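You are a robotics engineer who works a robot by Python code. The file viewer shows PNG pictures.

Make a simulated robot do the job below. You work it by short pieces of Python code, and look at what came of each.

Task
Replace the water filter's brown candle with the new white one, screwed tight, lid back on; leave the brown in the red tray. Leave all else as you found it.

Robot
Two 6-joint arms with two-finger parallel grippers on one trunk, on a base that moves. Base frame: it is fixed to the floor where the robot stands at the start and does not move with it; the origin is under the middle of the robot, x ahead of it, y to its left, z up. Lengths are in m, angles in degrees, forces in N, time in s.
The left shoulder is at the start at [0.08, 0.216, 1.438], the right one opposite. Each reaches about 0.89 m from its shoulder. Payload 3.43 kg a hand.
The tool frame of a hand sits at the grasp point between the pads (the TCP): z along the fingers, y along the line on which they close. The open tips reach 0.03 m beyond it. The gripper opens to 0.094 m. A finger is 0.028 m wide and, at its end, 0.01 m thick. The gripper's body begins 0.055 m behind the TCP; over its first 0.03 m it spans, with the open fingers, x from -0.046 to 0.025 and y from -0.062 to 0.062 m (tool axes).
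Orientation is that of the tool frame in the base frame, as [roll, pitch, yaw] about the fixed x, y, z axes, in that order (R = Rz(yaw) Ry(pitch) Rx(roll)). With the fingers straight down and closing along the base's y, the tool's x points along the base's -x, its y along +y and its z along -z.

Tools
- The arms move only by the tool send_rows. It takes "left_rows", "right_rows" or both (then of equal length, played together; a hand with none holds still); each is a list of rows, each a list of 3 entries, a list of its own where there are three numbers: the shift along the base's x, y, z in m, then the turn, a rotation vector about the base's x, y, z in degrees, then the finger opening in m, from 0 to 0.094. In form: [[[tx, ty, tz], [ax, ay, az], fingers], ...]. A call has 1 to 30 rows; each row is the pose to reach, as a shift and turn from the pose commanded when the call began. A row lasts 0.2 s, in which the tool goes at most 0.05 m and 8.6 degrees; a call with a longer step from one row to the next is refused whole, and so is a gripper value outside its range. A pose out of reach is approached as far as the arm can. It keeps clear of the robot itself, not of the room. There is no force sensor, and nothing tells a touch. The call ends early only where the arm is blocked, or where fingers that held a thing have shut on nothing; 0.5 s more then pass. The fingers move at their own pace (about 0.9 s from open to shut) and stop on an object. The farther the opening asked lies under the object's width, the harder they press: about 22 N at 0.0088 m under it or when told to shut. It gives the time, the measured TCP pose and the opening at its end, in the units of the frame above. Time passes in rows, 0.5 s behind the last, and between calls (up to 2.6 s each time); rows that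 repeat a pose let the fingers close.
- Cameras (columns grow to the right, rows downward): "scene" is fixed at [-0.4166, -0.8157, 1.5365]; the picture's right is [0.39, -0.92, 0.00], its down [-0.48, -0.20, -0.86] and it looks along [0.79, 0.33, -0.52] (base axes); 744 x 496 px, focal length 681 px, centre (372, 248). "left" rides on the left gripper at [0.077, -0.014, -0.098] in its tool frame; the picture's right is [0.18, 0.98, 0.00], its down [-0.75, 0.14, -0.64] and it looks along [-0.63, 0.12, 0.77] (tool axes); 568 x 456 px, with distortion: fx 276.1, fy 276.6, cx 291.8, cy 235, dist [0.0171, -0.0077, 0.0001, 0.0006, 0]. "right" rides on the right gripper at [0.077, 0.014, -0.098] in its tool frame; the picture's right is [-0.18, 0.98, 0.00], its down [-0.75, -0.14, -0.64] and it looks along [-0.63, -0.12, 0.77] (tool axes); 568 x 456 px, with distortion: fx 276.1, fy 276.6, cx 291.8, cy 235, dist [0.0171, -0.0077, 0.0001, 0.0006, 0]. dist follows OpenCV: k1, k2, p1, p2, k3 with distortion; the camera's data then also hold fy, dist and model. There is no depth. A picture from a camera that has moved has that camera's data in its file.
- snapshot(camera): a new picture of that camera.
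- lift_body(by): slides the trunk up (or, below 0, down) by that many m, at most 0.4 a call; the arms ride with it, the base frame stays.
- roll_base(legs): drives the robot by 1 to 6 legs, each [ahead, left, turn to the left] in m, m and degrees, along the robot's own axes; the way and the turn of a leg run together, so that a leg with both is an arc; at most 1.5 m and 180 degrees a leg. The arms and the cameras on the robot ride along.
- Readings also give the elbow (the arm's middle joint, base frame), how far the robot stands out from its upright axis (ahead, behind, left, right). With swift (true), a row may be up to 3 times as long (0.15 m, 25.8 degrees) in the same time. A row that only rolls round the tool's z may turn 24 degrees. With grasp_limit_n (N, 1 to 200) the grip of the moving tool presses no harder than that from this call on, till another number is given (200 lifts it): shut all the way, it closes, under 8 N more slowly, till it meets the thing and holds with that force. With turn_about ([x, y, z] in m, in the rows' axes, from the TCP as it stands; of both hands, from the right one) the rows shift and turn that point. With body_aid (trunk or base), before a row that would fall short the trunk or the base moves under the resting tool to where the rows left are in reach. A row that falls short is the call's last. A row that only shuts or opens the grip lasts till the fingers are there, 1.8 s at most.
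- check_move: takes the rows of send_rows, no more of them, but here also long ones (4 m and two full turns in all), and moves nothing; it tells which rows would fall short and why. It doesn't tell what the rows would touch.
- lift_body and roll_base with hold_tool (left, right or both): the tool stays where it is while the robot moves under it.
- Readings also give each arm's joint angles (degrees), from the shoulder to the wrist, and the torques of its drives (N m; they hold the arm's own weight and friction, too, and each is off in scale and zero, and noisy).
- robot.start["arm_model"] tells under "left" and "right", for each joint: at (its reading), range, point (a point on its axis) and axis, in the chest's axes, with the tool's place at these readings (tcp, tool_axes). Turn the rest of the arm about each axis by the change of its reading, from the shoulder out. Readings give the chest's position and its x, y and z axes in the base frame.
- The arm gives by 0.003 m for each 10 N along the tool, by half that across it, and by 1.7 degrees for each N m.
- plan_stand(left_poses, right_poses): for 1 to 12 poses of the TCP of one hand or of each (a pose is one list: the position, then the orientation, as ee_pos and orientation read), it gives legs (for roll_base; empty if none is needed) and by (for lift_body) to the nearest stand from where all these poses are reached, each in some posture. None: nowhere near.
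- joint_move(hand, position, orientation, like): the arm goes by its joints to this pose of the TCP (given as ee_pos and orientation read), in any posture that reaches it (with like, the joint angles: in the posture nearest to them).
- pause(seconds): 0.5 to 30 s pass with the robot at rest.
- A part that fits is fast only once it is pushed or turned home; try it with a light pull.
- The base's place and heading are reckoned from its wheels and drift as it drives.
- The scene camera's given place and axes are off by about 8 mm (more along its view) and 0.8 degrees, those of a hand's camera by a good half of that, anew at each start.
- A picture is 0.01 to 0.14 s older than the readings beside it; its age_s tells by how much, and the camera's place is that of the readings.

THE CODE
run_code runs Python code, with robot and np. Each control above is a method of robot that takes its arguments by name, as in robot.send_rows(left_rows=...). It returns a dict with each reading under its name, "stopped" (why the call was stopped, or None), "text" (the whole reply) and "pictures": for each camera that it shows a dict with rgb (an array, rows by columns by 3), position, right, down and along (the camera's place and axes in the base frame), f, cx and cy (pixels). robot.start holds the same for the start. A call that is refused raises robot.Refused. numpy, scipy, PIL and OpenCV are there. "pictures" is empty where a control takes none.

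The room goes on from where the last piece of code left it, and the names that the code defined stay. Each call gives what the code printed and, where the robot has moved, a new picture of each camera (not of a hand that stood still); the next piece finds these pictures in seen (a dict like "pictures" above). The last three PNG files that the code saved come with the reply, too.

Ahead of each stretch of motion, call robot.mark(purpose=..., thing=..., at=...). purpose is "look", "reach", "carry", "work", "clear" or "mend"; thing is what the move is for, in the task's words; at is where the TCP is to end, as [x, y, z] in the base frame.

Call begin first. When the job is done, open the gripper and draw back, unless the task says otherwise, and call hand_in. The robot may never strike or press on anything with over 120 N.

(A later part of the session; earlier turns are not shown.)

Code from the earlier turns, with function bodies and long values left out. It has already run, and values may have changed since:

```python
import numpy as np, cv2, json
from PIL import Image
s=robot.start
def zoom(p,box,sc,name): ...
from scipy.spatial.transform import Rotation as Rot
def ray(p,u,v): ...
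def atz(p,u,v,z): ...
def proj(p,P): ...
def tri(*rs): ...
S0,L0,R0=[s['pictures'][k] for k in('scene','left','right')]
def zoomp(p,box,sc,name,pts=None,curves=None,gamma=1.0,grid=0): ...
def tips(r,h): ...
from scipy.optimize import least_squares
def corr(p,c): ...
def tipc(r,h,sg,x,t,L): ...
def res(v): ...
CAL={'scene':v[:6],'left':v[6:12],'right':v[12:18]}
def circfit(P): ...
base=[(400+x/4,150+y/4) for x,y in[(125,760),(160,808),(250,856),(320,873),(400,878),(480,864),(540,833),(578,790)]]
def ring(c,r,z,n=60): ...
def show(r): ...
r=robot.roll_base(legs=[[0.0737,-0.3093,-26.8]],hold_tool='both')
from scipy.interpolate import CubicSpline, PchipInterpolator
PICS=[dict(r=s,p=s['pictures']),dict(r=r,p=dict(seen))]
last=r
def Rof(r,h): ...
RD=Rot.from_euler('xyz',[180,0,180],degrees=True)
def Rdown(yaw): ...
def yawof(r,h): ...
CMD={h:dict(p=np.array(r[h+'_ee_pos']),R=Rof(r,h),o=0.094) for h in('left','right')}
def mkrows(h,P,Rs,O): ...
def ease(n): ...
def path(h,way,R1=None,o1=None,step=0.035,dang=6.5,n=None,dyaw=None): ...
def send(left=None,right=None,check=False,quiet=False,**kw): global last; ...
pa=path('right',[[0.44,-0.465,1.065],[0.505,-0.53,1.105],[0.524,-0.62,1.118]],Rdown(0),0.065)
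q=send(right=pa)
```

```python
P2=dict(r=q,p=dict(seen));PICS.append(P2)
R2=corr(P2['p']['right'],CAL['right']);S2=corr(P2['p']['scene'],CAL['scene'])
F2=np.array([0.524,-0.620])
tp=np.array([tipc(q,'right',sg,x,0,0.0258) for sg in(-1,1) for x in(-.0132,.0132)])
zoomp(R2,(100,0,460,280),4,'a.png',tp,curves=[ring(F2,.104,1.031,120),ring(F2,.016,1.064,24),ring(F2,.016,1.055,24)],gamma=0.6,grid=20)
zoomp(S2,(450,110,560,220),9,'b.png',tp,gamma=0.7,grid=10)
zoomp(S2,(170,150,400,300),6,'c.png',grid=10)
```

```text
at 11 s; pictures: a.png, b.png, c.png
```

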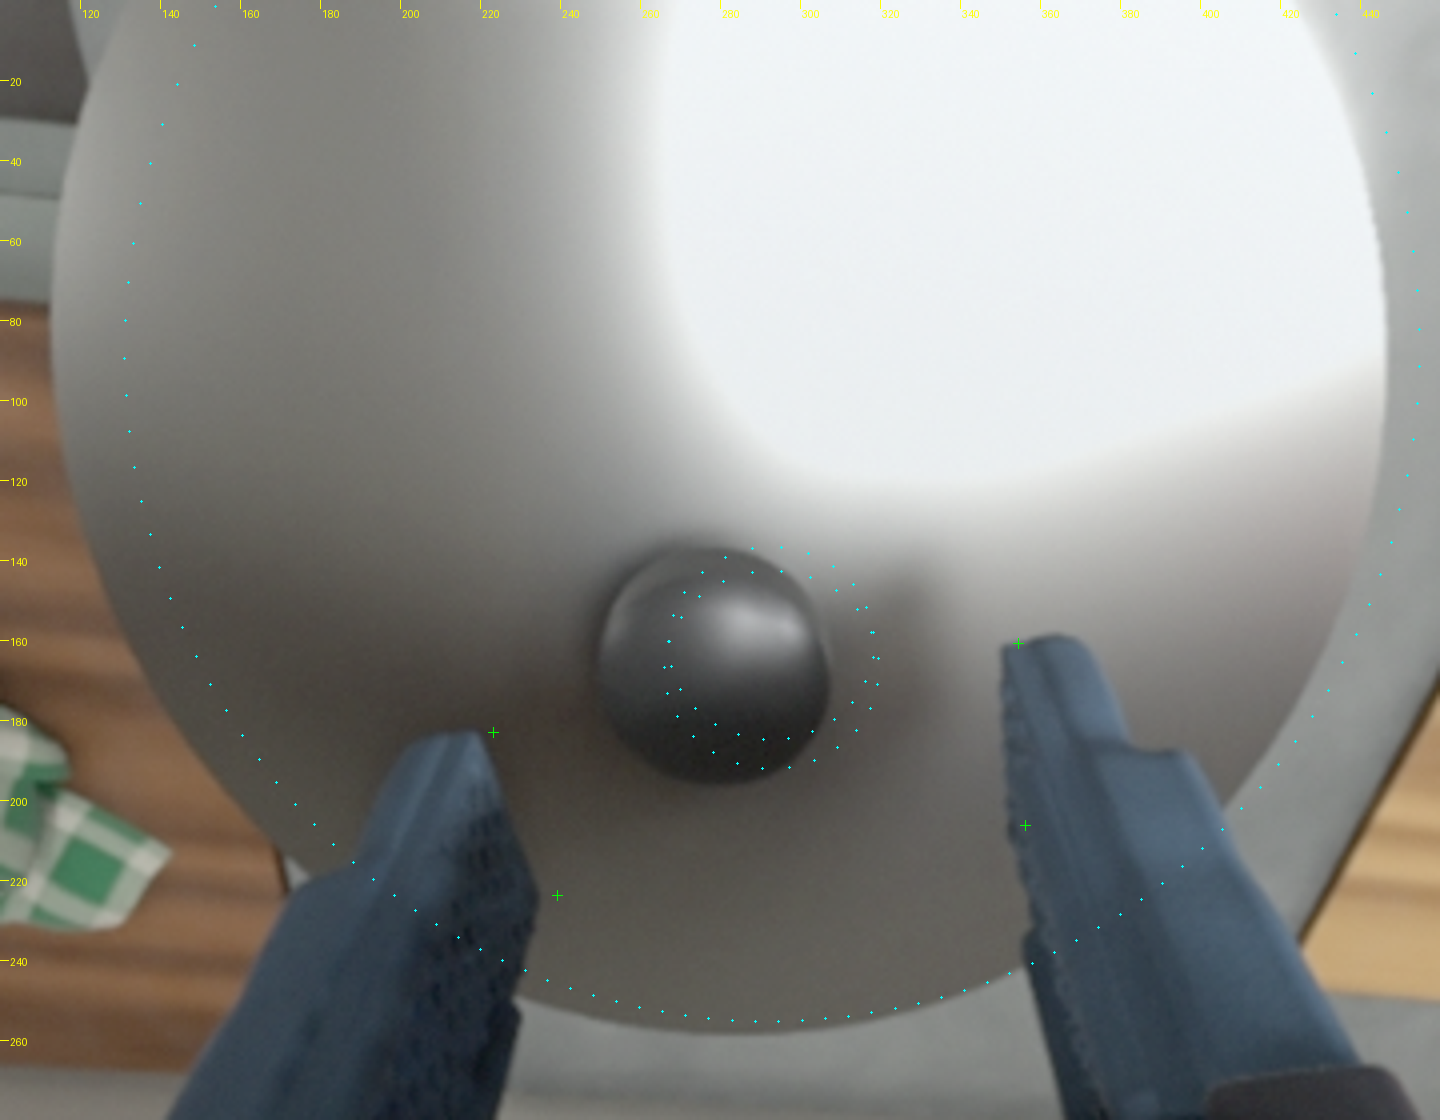

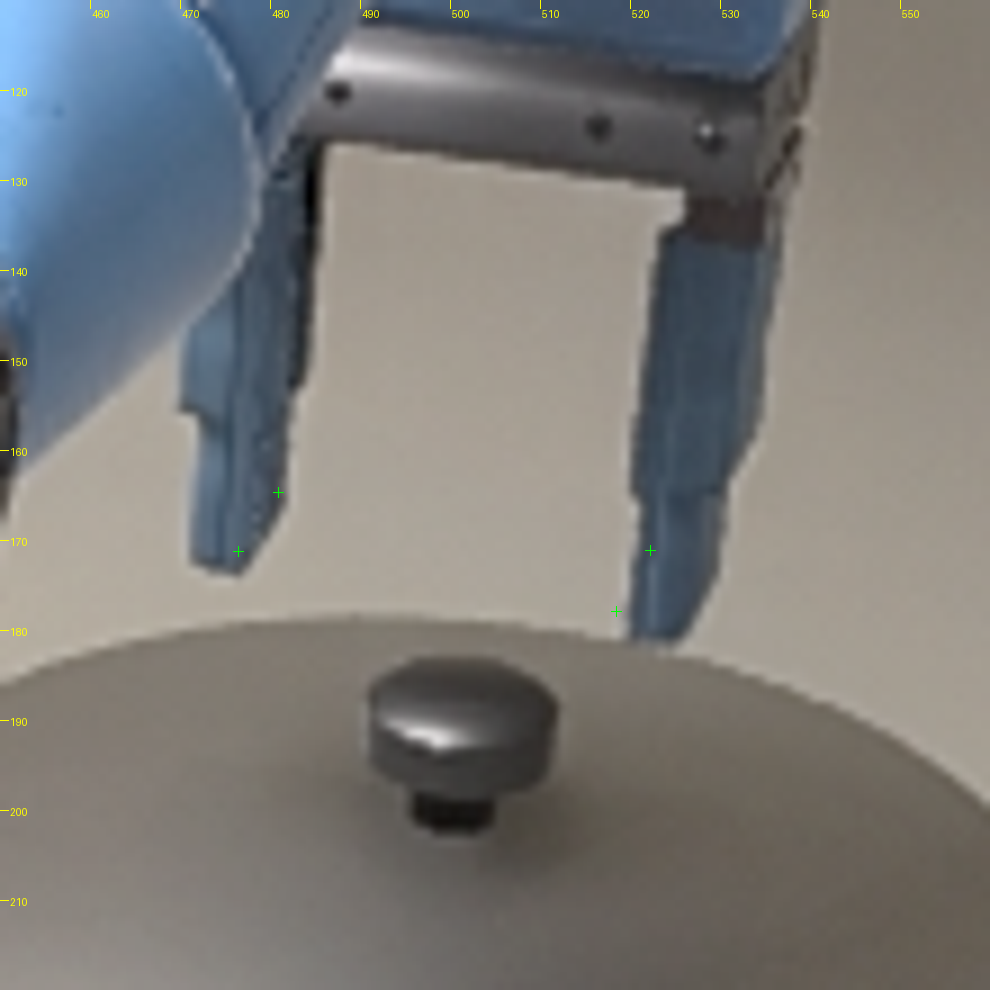

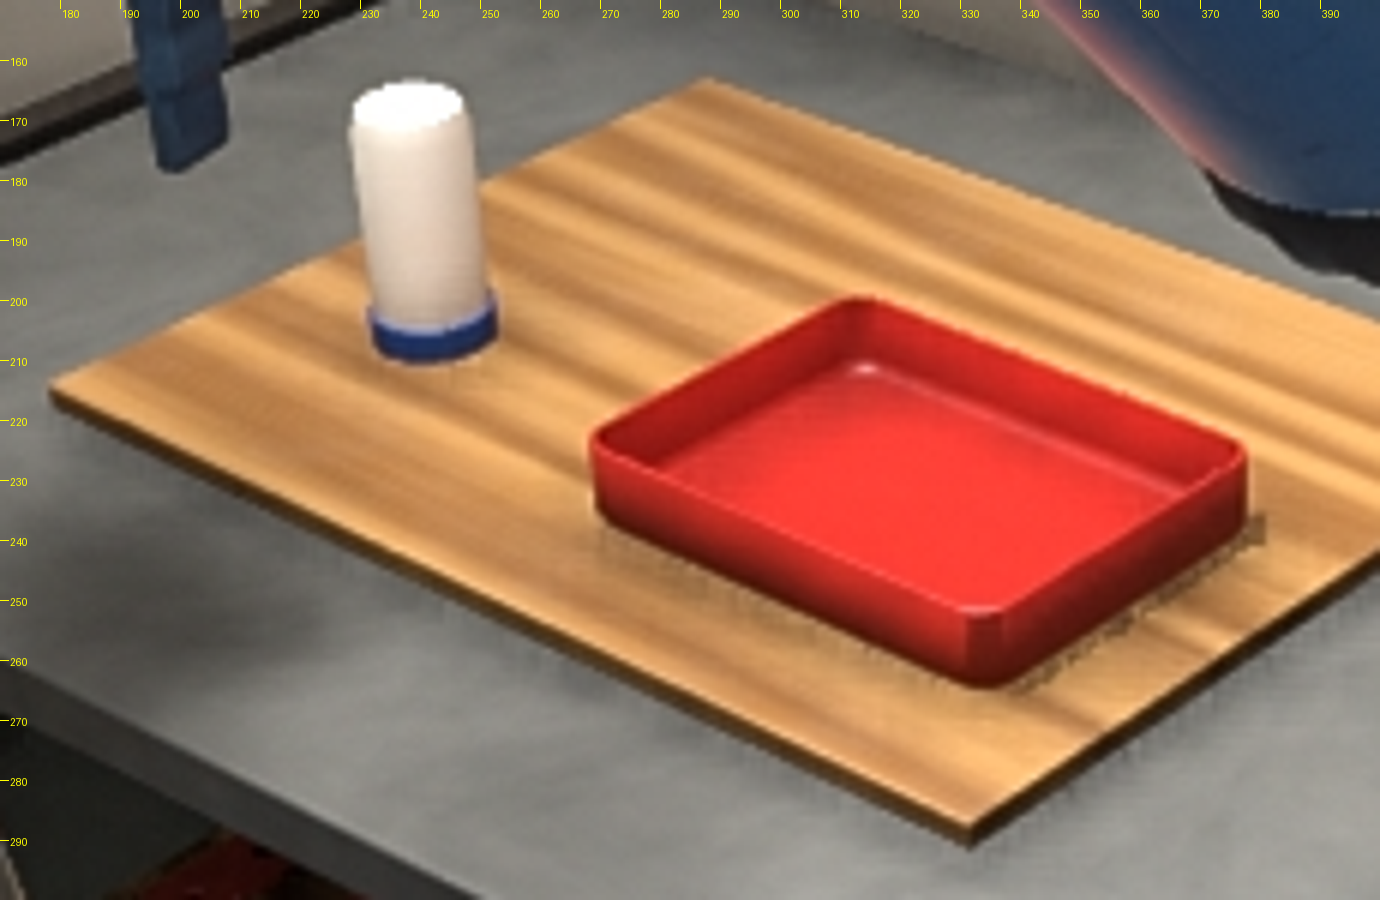

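```python
def camtool(h):
    sg=1 if h=='right' else -1;a=np.radians(10.6)*sg;t=np.radians(40)
    e=np.array([np.cos(a),np.sin(a),0]);z=np.array([0,0,1.])
    al=-np.sin(t)*e+np.cos(t)*z;dn=-np.cos(t)*e-np.sin(t)*z;rt=np.cross(dn,al)
    return np.array([0.077,0.014*sg,-0.098]),np.c_[rt,dn,al]
print(camtool('right'))
def hcam(h,P,R,c,rgb=None):
    o,B=camtool(h);M=R.as_matrix();B=M@B
    p=dict(position=P+M@o,right=B[:,0],down=B[:,1],along=B[:,2],f=276.1,fy=276.6,cx=291.8,cy=235.,dist=R0['dist'],rgb=rgb)
    return corr(p,c)
def pert(P,R,e): return np.array(P)+e[:3],Rot.from_rotvec(np.radians(e[3:]))*R
def tpt(PR,o,sg,x,L): return PR[0]+PR[1].apply([x,sg*o/2,L])
names=dict(cs=np.zeros(6),cl=np.zeros(6),cr=np.zeros(6),dr=np.zeros(3),e0l=np.zeros(6),e0r=np.zeros(6),e1l=np.zeros(6),e1r=np.zeros(6),g=np.array([.028,.0135,.785,.794,-.258,.48]),fl=np.array([.524,-.626,.104,1.031,.104,.0165,1.064,1.055]),bc=np.array([.87,-.413,.5266,-.319,.66,.14]))
def pack(d): return np.concatenate(list(d.values()))
def unpack(v,d):
    o={};i=0
    for k,x in d.items(): o[k]=v[i:i+len(x)];i+=len(x)
    return o
r1=PICS[1]['r']
def res2(v,ret=False):
    d=unpack(v,names);L,w,zt,zb,ang,d0=d['g'];fx,fy,rl,zl,rb,rk,zk1,zk0=d['fl'];bc=d['bc'].reshape(3,2)
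    r=list(d['cs']/np.array([.008,.008,.014,.7,.7,.7]))
    for k in('cl','cr'): r+=list(d[k]/np.array([.003,.003,.005,.35,.35,.35]))
    for k in('e0l','e0r','e1l','e1r'): r+=list(d[k]/np.array([.0007]*3+[.15]*3))
    r+=list(d['dr']/np.array([.008,.008,.6]));r+=[(L-0.029)/0.002,(w-0.0135)/0.001,(zb-zt-0.008)/0.002]
    D=Rot.from_euler('z',d['dr'][2],degrees=True)
    def st(h,e):
        P,R=pert(s[h+'_ee_pos'],RD,e);return D.apply(P)+np.r_[d['dr'][:2],0],D*R
    l0,r0=st('left',d['e0l']),st('right',d['e0r'])
    l1=pert(r1['left_ee_pos'],Rof(r1,'left'),d['e1l']);rr1=pert(r1['right_ee_pos'],Rof(r1,'right'),d['e1r'])
    r2=(np.array([.524,-.62,1.118]),RD)
    S=corr(S0,d['cs']);Lc=hcam('left',*l0,d['cl']);Rc=hcam('right',*r0,d['cr']);Rc2=hcam('right',*r2,d['cr'],P2['p']['right']['rgb']);Rc1=hcam('right',*rr1,d['cr']);Lc1=hcam('left',*l1,d['cl'])
    if ret: return d,S,Rc2,Lc1
    def ob(c,P,uv,sd=0.7): r.extend((proj(c,P)[0]-uv)/sd)
    ob(S,l0[0]+l0[1].apply([0,0,-.205]),(161,50));ob(S,r0[0]+r0[1].apply([0,0,-.205]),(321.2,181))
    for PR,o,us in[(r0,.094,[(297,315),(304.8,306.2),(353,330.3)]),(l0,.094,[(157,170),(165.7,164.7),(198,178.3)]),(r2,.065,[(476.8,173.8),(481.6,165.5),(520,180.8)])]:
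        for (sg,x),u in zip([(1,w),(1,-w),(-1,w)],us): ob(S,tpt(PR,o,sg,x,L),u)
    ob(S,tpt(l1,.094,-1,w,L),(196.5,178.2))
    for c,PR,o,lst in[(Lc,l0,.094,[(-1,w,(195.2,163.2)),(1,w,(381.2,196)),(1,-w,(364,235.2))]),(Rc,r0,.094,[(-1,w,(192,187.2)),(-1,-w,(210.8,228)),(1,w,(380.4,156))]),(Rc2,r2,.065,[(-1,w,(219.5,183)),(-1,-w,(234.7,224)),(1,w,(350.3,161.5))])]:
        for sg,x,u in lst: ob(c,tpt(PR,o,sg,x,L),u,1.2)
    B=[np.r_[b,zb] for b in bc]
    ob(S,B[0],(435.5,217),1);ob(Lc,B[0],(12.8,273.6),1);ob(S,B[1],(331.7,287.5));ob(Rc,B[1],(401.2,279),1);ob(Rc1,B[1],(386,244.5),1.5);ob(Rc2,B[1],(538.5,30.5),1.5);ob(S,B[2],(178,214.3));ob(Lc,B[2],(374,226),3)
    n=np.array([np.cos(ang),np.sin(ang),0])
    for c,u in [(S,(551,450)),(S,(265,307.5)),(S,(342,344)),(Rc,(0,433/2.5)),(Rc,(567,527/2.5)),(Lc,(1333/2.5,510/2.5)),(Lc,(410/2.5,0))]:
        r.append((atz(c,*u,zt)@n-d0)/0.002)
    def circ(c,us,z,rad,sd):
        for u in us: r.append((np.linalg.norm(atz(c,*u,z)[:2]-[fx,fy])-rad)/sd)
    circ(S,base,zt,rb,.0015)
    circ(S,[(425+x/9,165+y/9) for x,y in[(80,390),(130,270),(1200,305),(1279,460),(1200,595),(1000,672),(800,693),(500,668),(200,552)]],zl,rl,.001)
    circ(Rc2,[(100+x/4,y/4) for x,y in[(88,90),(52,300),(75,520),(170,720),(280,860),(530,1000),(750,1035),(1010,975),(1230,800),(1350,590),(1387,360),(1365,170),(1305,5)]],zl,rl,.0007)
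    circ(S,[(450+x/9,110+y/9) for x,y in[(368,705),(558,715),(460,753)]],zk1,rk,.0007)
    circ(S,[(450+x/9,110+y/9) for x,y in[(368,752),(551,765),(460,800)]],zk0,rk,.0007)
    circ(Rc2,[(100+x/4,y/4) for x,y in[(598,670),(831,675),(718,785),(630,750),(800,750)]],zk1,rk,.0005)
    circ(Rc2,[(100+x/4,y/4) for x,y in[(710,546),(640,570),(785,575)]],zk0,rk,.0007)
    return np.array(r)
f=least_squares(res2,pack(names),x_scale='jac');d,S,Rc2,Lc1=res2(f.x,True)
sd=unpack(np.sqrt(np.diag(np.linalg.inv(f.jac.T@f.jac))),names)
for k in d: print(k,d[k],'+-',sd[k])
print(f.cost,len(f.fun),np.round(f.fun[48:],1))
CAL={'scene':d['cs'],'left':d['cl'],'right':d['cr']}
```

```text
(array([ 0.077,  0.014, -0.098]), array([[-0.184 , -0.753 , -0.6318],
       [ 0.9829, -0.1409, -0.1182],
       [ 0.    , -0.6428,  0.766 ]]))
cs [-0.0083  0.0014 -0.0252 -0.5116 -0.4131  0.3058] +- [0.0047 0.0032 0.0032 0.1748 0.2203 0.1311]
cl [ 0.0013 -0.0035  0.0018  0.3747  0.2519 -0.1776] +- [0.0008 0.001  0.0013 0.2854 0.2417 0.2183]
cr [ 0.0025 -0.0007  0.0043  0.1328  0.0674 -0.2727] +- [0.0005 0.0008 0.001  0.1835 0.1805 0.1616]
dr [-0.0018  0.004   0.1921] +- [0.0021 0.0024 0.232 ]
e0l [ 0.     -0.      0.0003  0.0352  0.0556  0.0336] +- [0.0007 0.0007 0.0006 0.1372 0.1408 0.1415]
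e0r [-0.      0.     -0.      0.0572 -0.1006 -0.0177] +- [0.0007 0.0007 0.0007 0.1279 0.1369 0.1375]
e1l [ 0.0001 -0.0003 -0.0003  0.0058 -0.0047  0.0051] +- [0.0007 0.0007 0.0007 0.1498 0.15   0.1499]
e1r [ 0.0001 -0.      0.0001 -0.0009 -0.0219 -0.0116] +- [0.0007 0.0007 0.0007 0.1461 0.1436 0.146 ]
g [ 0.0286  0.0133  0.782   0.7887 -0.2551  0.4763] +- [0.001  0.0002 0.0023 0.0023 0.0043 0.0019]
fl [ 0.5219 -0.6252  0.1053  1.0306  0.1034  0.0167  1.065   1.0559] +- [0.0006 0.0003 0.0005 0.0013 0.0014 0.0002 0.0013 0.0013]
bc [ 0.8735 -0.4109  0.529  -0.3134  0.6616  0.1483] +- [0.0035 0.0027 0.0019 0.0015 0.0038 0.0033]
30.157487714759917 157 [-0.1  0.3 -0.   0.1  0.5  0.3  0.7 -0.6 -0.7 -1.1  0.2  0.5 -0.   0.4
 -0.5 -0.2  0.9 -0.   0.5  2.3 -1.6 -0.2 -0.8 -0.9  0.1  0.5  0.3 -0.1
 -0.4 -0.4 -0.3  0.3 -0.  -0.   0.7 -0.1 -0.5  0.   0.5  0.3 -0.4 -0.2
  0.1  0.3  0.1  0.   0.   0.3  0.3  0.9 -0.1  0.4 -0.3 -0.8 -0.2 -0.
 -0.4  0.1  0.4 -1.6  1.  -0.2 -0.6  0.5  0.6  0.8  1.5 -0.1 -0.7 -0.6
 -0.5 -0.6  0.1 -0.5 -1.7  0.  -0.6  1.   0.2 -0.6  0.   0.4 -0.7 -1.
  0.1 -0.6  1.9 -0.6  0.   0.8 -0.   0.5 -0.1  0.1  0.7 -0.1 -0.7  0.1
 -1.2 -1.2 -0.1  0.7  0.5  0.1  0.6 -0.5  0.6  1.  -0.4]
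at 11 s; pictures: none, as the robot has not moved
```

```python
def grip(h,o,**kw):
    c=CMD[h];return send(**{h:([c['p']],[c['R']],[o])},**kw)
LIDP=np.array([0.522,-0.6252,1.0795])
robot.mark(purpose='reach',thing="water filter's lid",at=LIDP.tolist())
send(right=path('right',[[0.522,-0.6252,1.10],LIDP],o1=0.055,n=4))
q=grip('right',0.0)
Pg=dict(r=q,p={k:robot.snapshot(camera=k)['pictures'][k] for k in('scene','right')})
if 0.026<q['right_opening']<0.037:
    robot.mark(purpose='carry',thing="water filter's lid",at=[0.524,-0.626,1.126])
    q=send(right=path('right',[[0.522,-0.6252,1.105],[0.524,-0.626,1.126]],n=5))
```

```text
right t 12.5 cmd [ 0.522  -0.6252  1.0795] meas [0.5226, -0.627, 1.0806] [-179.9, -0.2, 179.8] open 0.055 
  q [-17.5, 35.4, 0.0, 70.8, 0.0, -106.4, -8.7] tau [-0.09, 18.59, 0.03, 6.4, 0.01, -0.19, -0.05]
right t 14.3 cmd [ 0.522  -0.6252  1.0795] meas [0.5226, -0.6273, 1.0808] [-179.9, -0.3, 179.7] open 0.0331 
  q [-17.4, 35.4, 0.0, 70.8, 0.0, -106.5, -8.7] tau [-0.01, 19.94, 0.07, 6.57, 0.09, -0.22, -0.12]
right t 15.8 cmd [ 0.524 -0.626  1.126] meas [0.5243, -0.626, 1.1282] [-179.9, -0.3, 179.8] open 0.0331 
  q [-17.4, 37.5, 0.0, 75.8, 0.0, -113.5, -8.7] tau [0.12, 20.26, 0.11, 6.34, 0.05, -0.02, -0.05]
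at 16 s; pictures: scene, right
```

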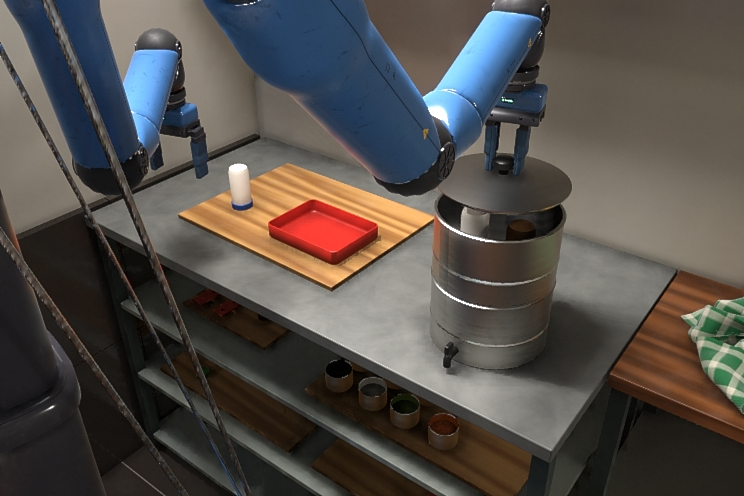

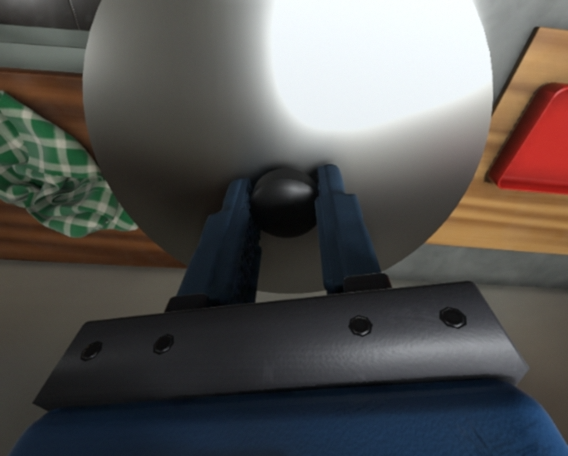

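```python
P3=dict(r=q,p=dict(seen),cmd={h:dict(CMD[h]) for h in CMD})
S3=corr(P3['p']['scene'],CAL['scene']);F=np.array([0.5219,-0.6252])
zoomp(S3,(420,140,590,270),8,'a.png',gamma=0.55,grid=10)
a=np.hstack([Pg['p']['right']['rgb'],P3['p']['right']['rgb']]);Image.fromarray(a).save('b.png')
for z in(0.99,1.0,1.01,1.02): print(z,atz(S3,521,226,z),atz(S3,475,211,z))
```

```text
0.99 [ 0.5501 -0.6577  0.99  ] [ 0.5718 -0.5737  0.99  ]
1.0 [ 0.5324 -0.6605  1.    ] [ 0.5536 -0.5781  1.    ]
1.01 [ 0.5146 -0.6634  1.01  ] [ 0.5355 -0.5824  1.01  ]
1.02 [ 0.4969 -0.6662  1.02  ] [ 0.5174 -0.5868  1.02  ]
at 16 s; pictures: a.png, b.png
```

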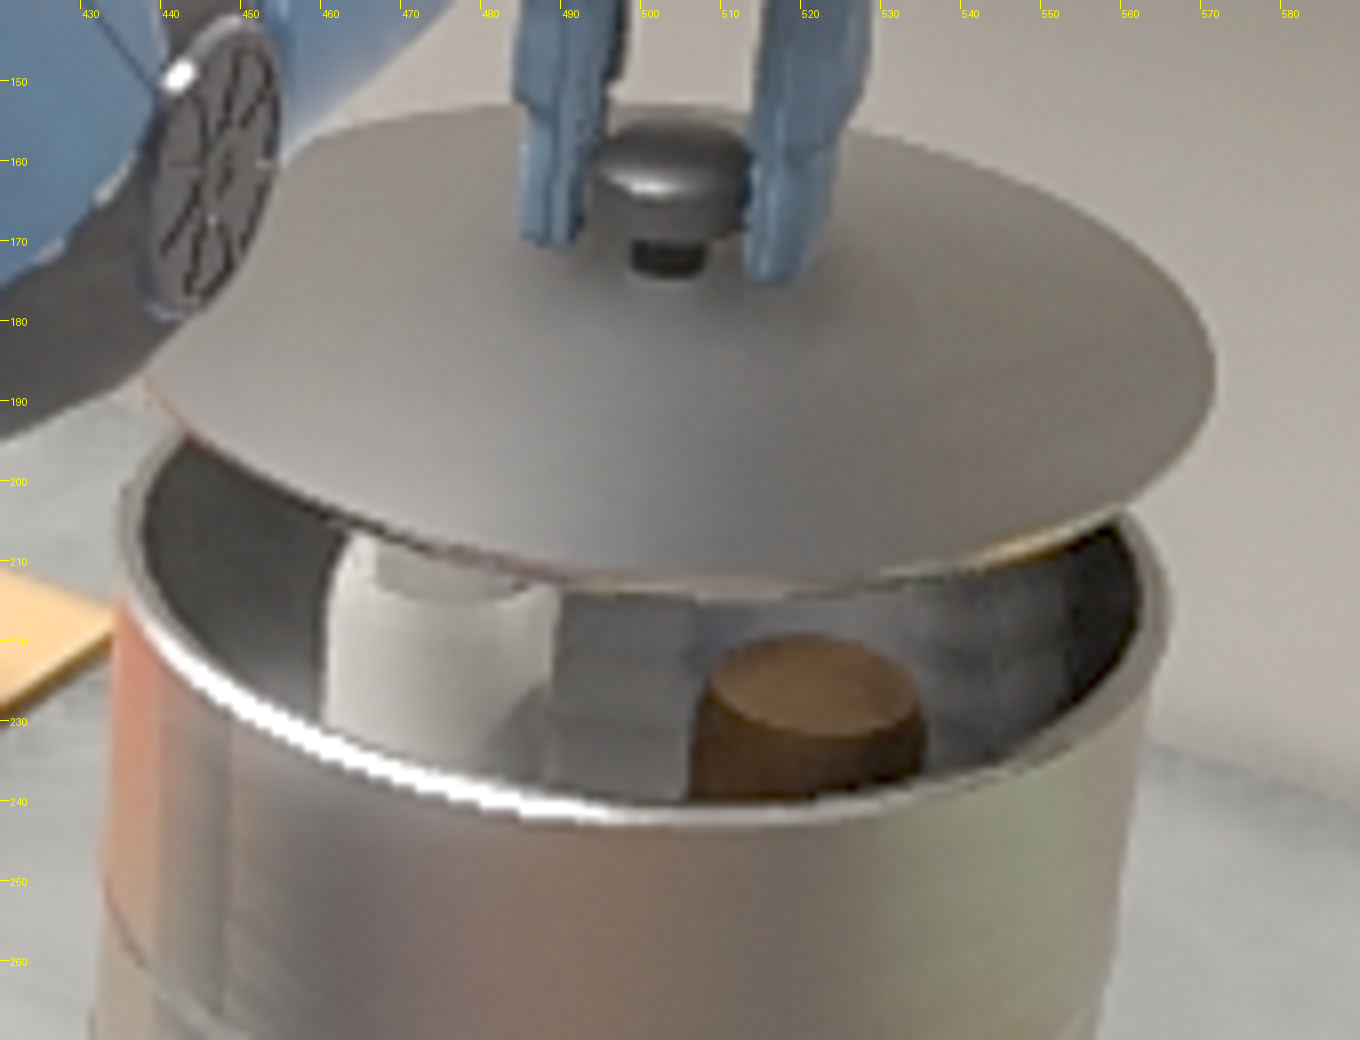

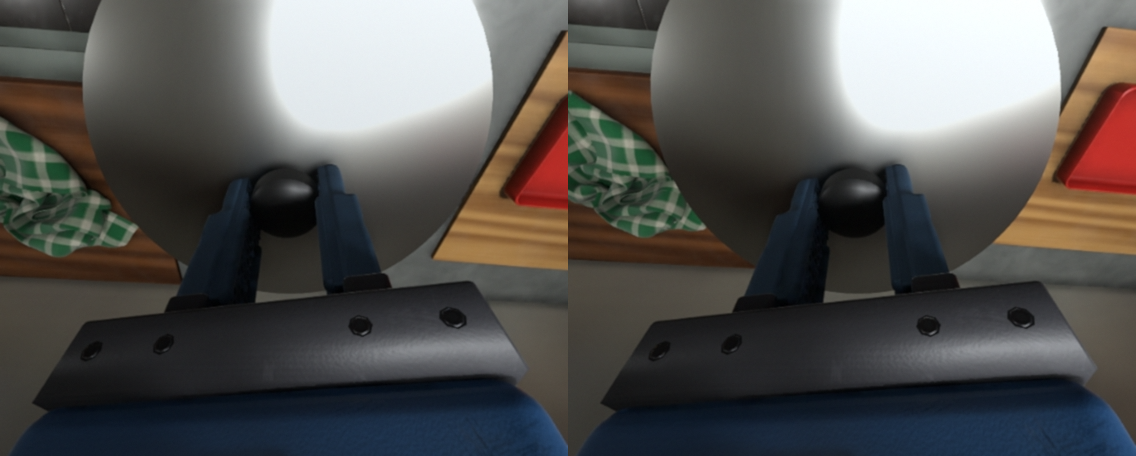

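```python
def pad(pa,n):
    P,R,O=pa;k=n-len(P);return list(P)+[P[-1]]*k,list(R)+[R[-1]]*k,list(O)+[O[-1]]*k
N=28
pr=pad(path('right',[[0.555,-0.68,1.155],[0.545,-0.82,1.21],[0.485,-0.937,1.245]],n=14),N)
Pl,_,Ol=path('left',[[0.62,-0.25,1.055],[0.61,-0.48,1.11],[0.511,-0.664,1.122]],o1=0.066,n=N)
t=np.arange(1,N+1)/N;t=0.85*t+0.15*(3*t*t-2*t**3)
Rl=[Rdown(0.3-221.3*x) for x in t]
pl=(Pl,Rl,Ol)
c=send(left=pl,right=pr,check=True)
if 'every row is in reach' in c['text'] and 'short' not in c['text']:
    robot.mark(purpose='reach',thing='brown candle',at=[0.511,-0.664,0.99])
    q=send(left=pl,right=pr);print(q['chest position'])
```

```text
left hand would fall short: row 23, 24, 25, 26, 27, 28 (row 23: joint 6 at its end (1 is at the shoulder); short by 0.005 m and 49.0 degrees; no clear posture reaches the last pose from here; it does with the base 0.0 m ahead and -0.3 to the left; with body_aid the robot looks for a place from which the rows are in reach)
at 16 s; pictures: scene
```

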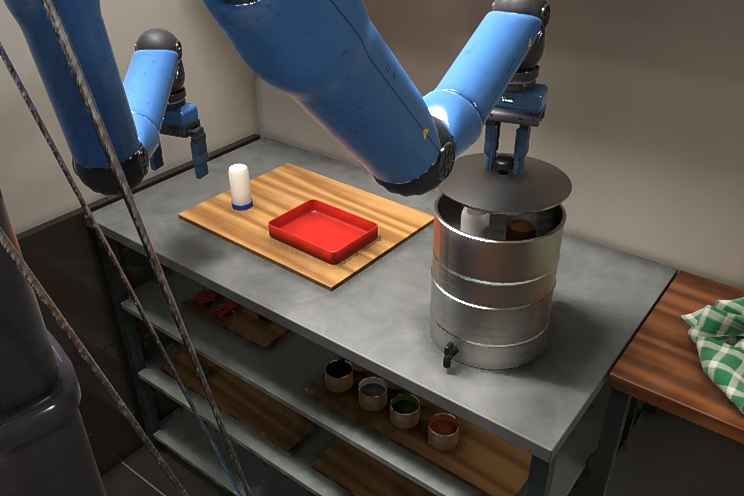

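```python
def mkrows(h,P,Rs,O):
    c=CMD[h];rows=[];prev=np.zeros(3)
    for p,R,o in zip(P,Rs,O):
        rv=np.degrees((R*c['R'].inv()).as_rotvec());a=np.linalg.norm(rv)
        if a>1e-6:
            rv=min([rv+k*360*rv/a for k in(-1,0,1)],key=lambda x:np.linalg.norm(x-prev))
        prev=rv
        rows.append([(np.array(p)-c['p']).tolist(),rv.tolist(),float(np.clip(o,0,0.094))])
    return rows
print(np.array([x[1] for x in mkrows('left',*pl)])[19:])
c=send(left=pl,right=pr,check=True)
```

```text
[[   0.0485   -0.2807 -160.9746]
 [   0.0297   -0.295  -169.0868]
 [   0.0095   -0.309  -177.072 ]
 [  -0.0122   -0.3228 -184.912 ]
 [  -0.0353   -0.3363 -192.5888]
 [  -0.06     -0.3495 -200.084 ]
 [  -0.0863   -0.3624 -207.3797]
 [  -0.1141   -0.3749 -214.4576]
 [  -0.1435   -0.387  -221.2995]]
every row is in reach
at 16 s; pictures: scene
```

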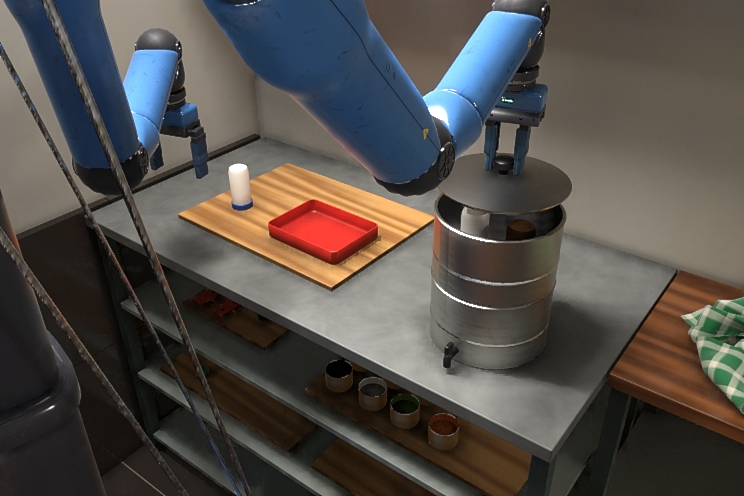

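```python
robot.mark(purpose='reach',thing='brown candle',at=[0.511,-0.664,0.99])
q=send(left=pl,right=pr);print(q['chest position'])
```

```text
left t 22.0 cmd [ 0.511 -0.664  1.122] meas [0.5117, -0.6661, 1.1223] [179.8, -0.2, -41.2] open 0.0663 
  q [-29.7, 49.0, 0.0, 53.0, 0.2, -101.9, -165.0] tau [1.42, 20.68, 0.02, 6.15, 0.25, -0.13, 0.13]
right t 22.0 cmd [ 0.485 -0.937  1.245] meas [0.4867, -0.9385, 1.2469] [-179.9, -0.3, 179.7] open 0.0331 
  q [11.5, 62.3, 0.0, 49.0, -0.1, -111.5, -37.7] tau [-0.18, 25.23, 0.43, 6.57, 0.04, -0.05, -0.09]
[0.0003, -0.3112, 1.5076]
at 22 s; pictures: scene, right, left
```

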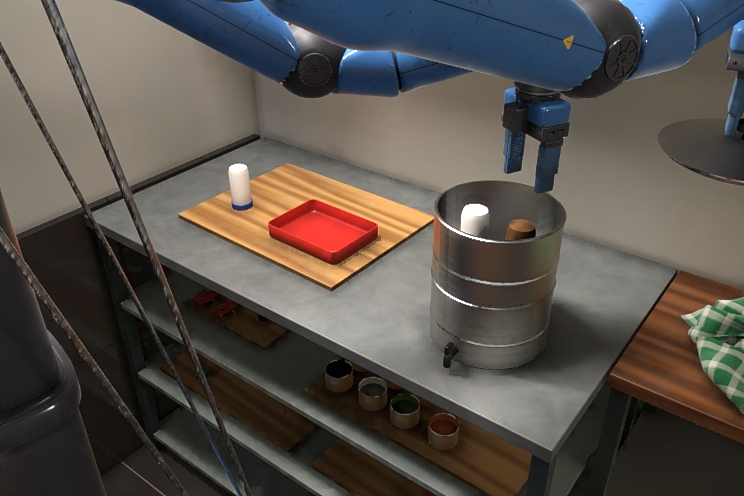

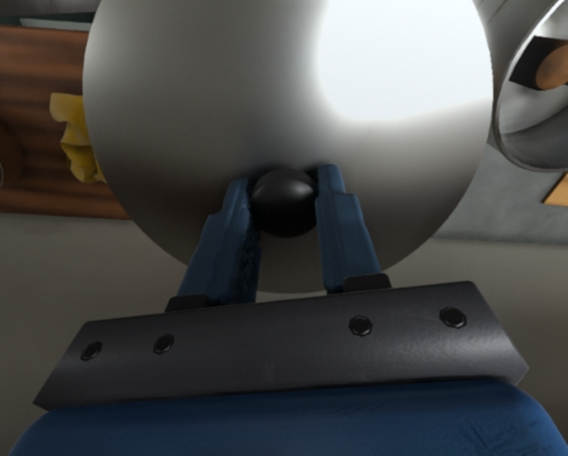

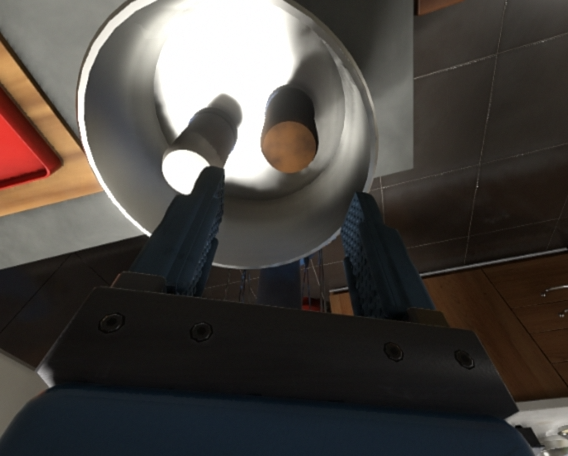

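```python
def keep(pics=None): return dict(r=last,p=dict(seen if pics is None else pics),cmd={h:dict(CMD[h]) for h in CMD})
P4=keep()
def lift(by,hold=None):
    global last
    q=robot.lift_body(by=by,**({'hold_tool':hold} if hold else {}));last=q
    for h in CMD:
        if hold not in(h,'both'): CMD[h]=dict(CMD[h],p=CMD[h]['p']+[0,0,by])
        print(h,'cmd',CMD[h]['p'],'meas',q[h+'_ee_pos'],q[h+'_orientation'],q[h+'_opening'])
    print(q['stopped'],q['time_s'],q['chest position']);return q
robot.mark(purpose='reach',thing='brown candle',at=[0.511,-0.664,0.99])
q=lift(-0.05)
```

```text
left cmd [ 0.511 -0.664  1.072] meas [0.5089, -0.6653, 1.0713] [179.8, -0.2, -41.1] 0.0663
right cmd [ 0.485 -0.937  1.195] meas [0.4856, -0.9372, 1.1966] [-179.9, -0.3, 179.7] 0.0331
None 23.2 [-0.0009, -0.3121, 1.4567]
at 23 s; pictures: scene, right, left
```

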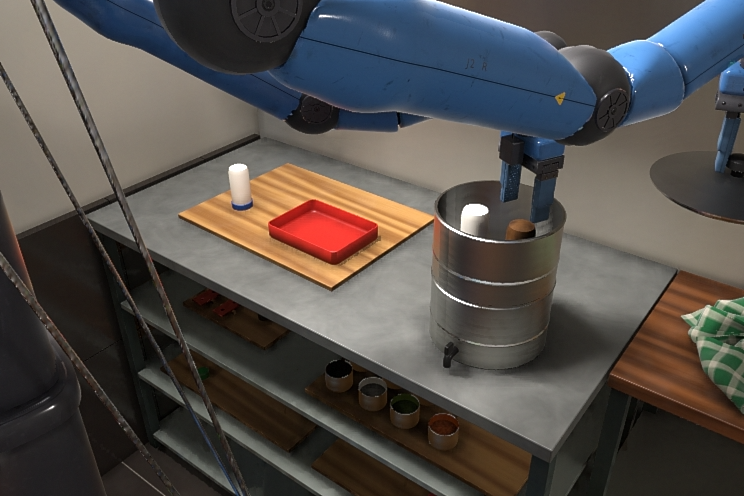

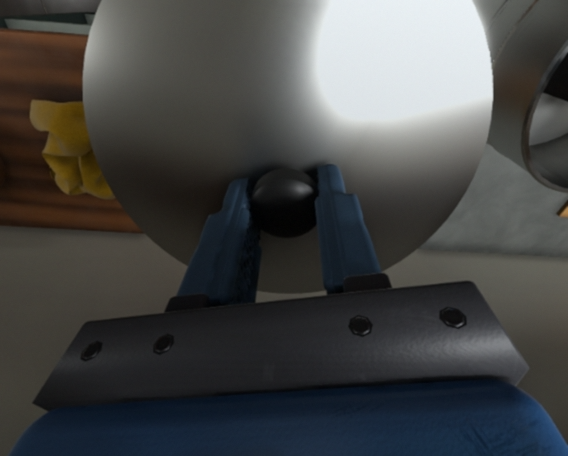

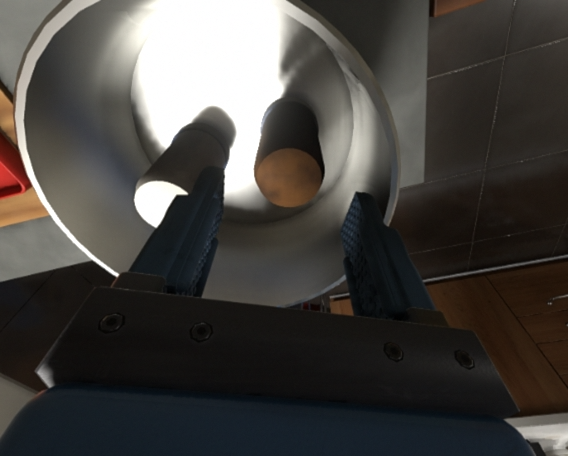

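```python
P5=keep()
def cam(P,h,use='meas'):
    if h=='scene': return corr(P['p']['scene'],CAL['scene'])
    if use=='cmd': return hcam(h,P['cmd'][h]['p'],P['cmd'][h]['R'],CAL[h],P['p'][h]['rgb'])
    return hcam(h,np.array(P['r'][h+'_ee_pos']),Rof(P['r'],h),CAL[h],P['p'][h]['rgb'])
for P in(P4,P5): print(P['p']['left']['position'],P['p']['left']['along'],hcam('left',np.array(P['r']['left_ee_pos']),Rof(P['r'],'left'),np.zeros(6))['position'])
zoomp(cam(P4,'left'),(60,0,400,290),4,'a.png',gamma=0.7,grid=20)
zoomp(cam(P5,'left'),(130,70,410,300),5,'b.png',gamma=0.7,grid=20)
zoomp(cam(P5,'scene'),(425,150,575,260),9,'c.png',gamma=0.7,grid=10)
```

```text
[ 0.5784 -0.7062  1.2191] [-0.5546  0.3224 -0.7671] [ 0.5788 -0.7058  1.2205]
[ 0.5767 -0.7054  1.1708] [-0.5539  0.3214 -0.7681] [ 0.5761 -0.7049  1.1695]
at 23 s; pictures: a.png, b.png, c.png
```

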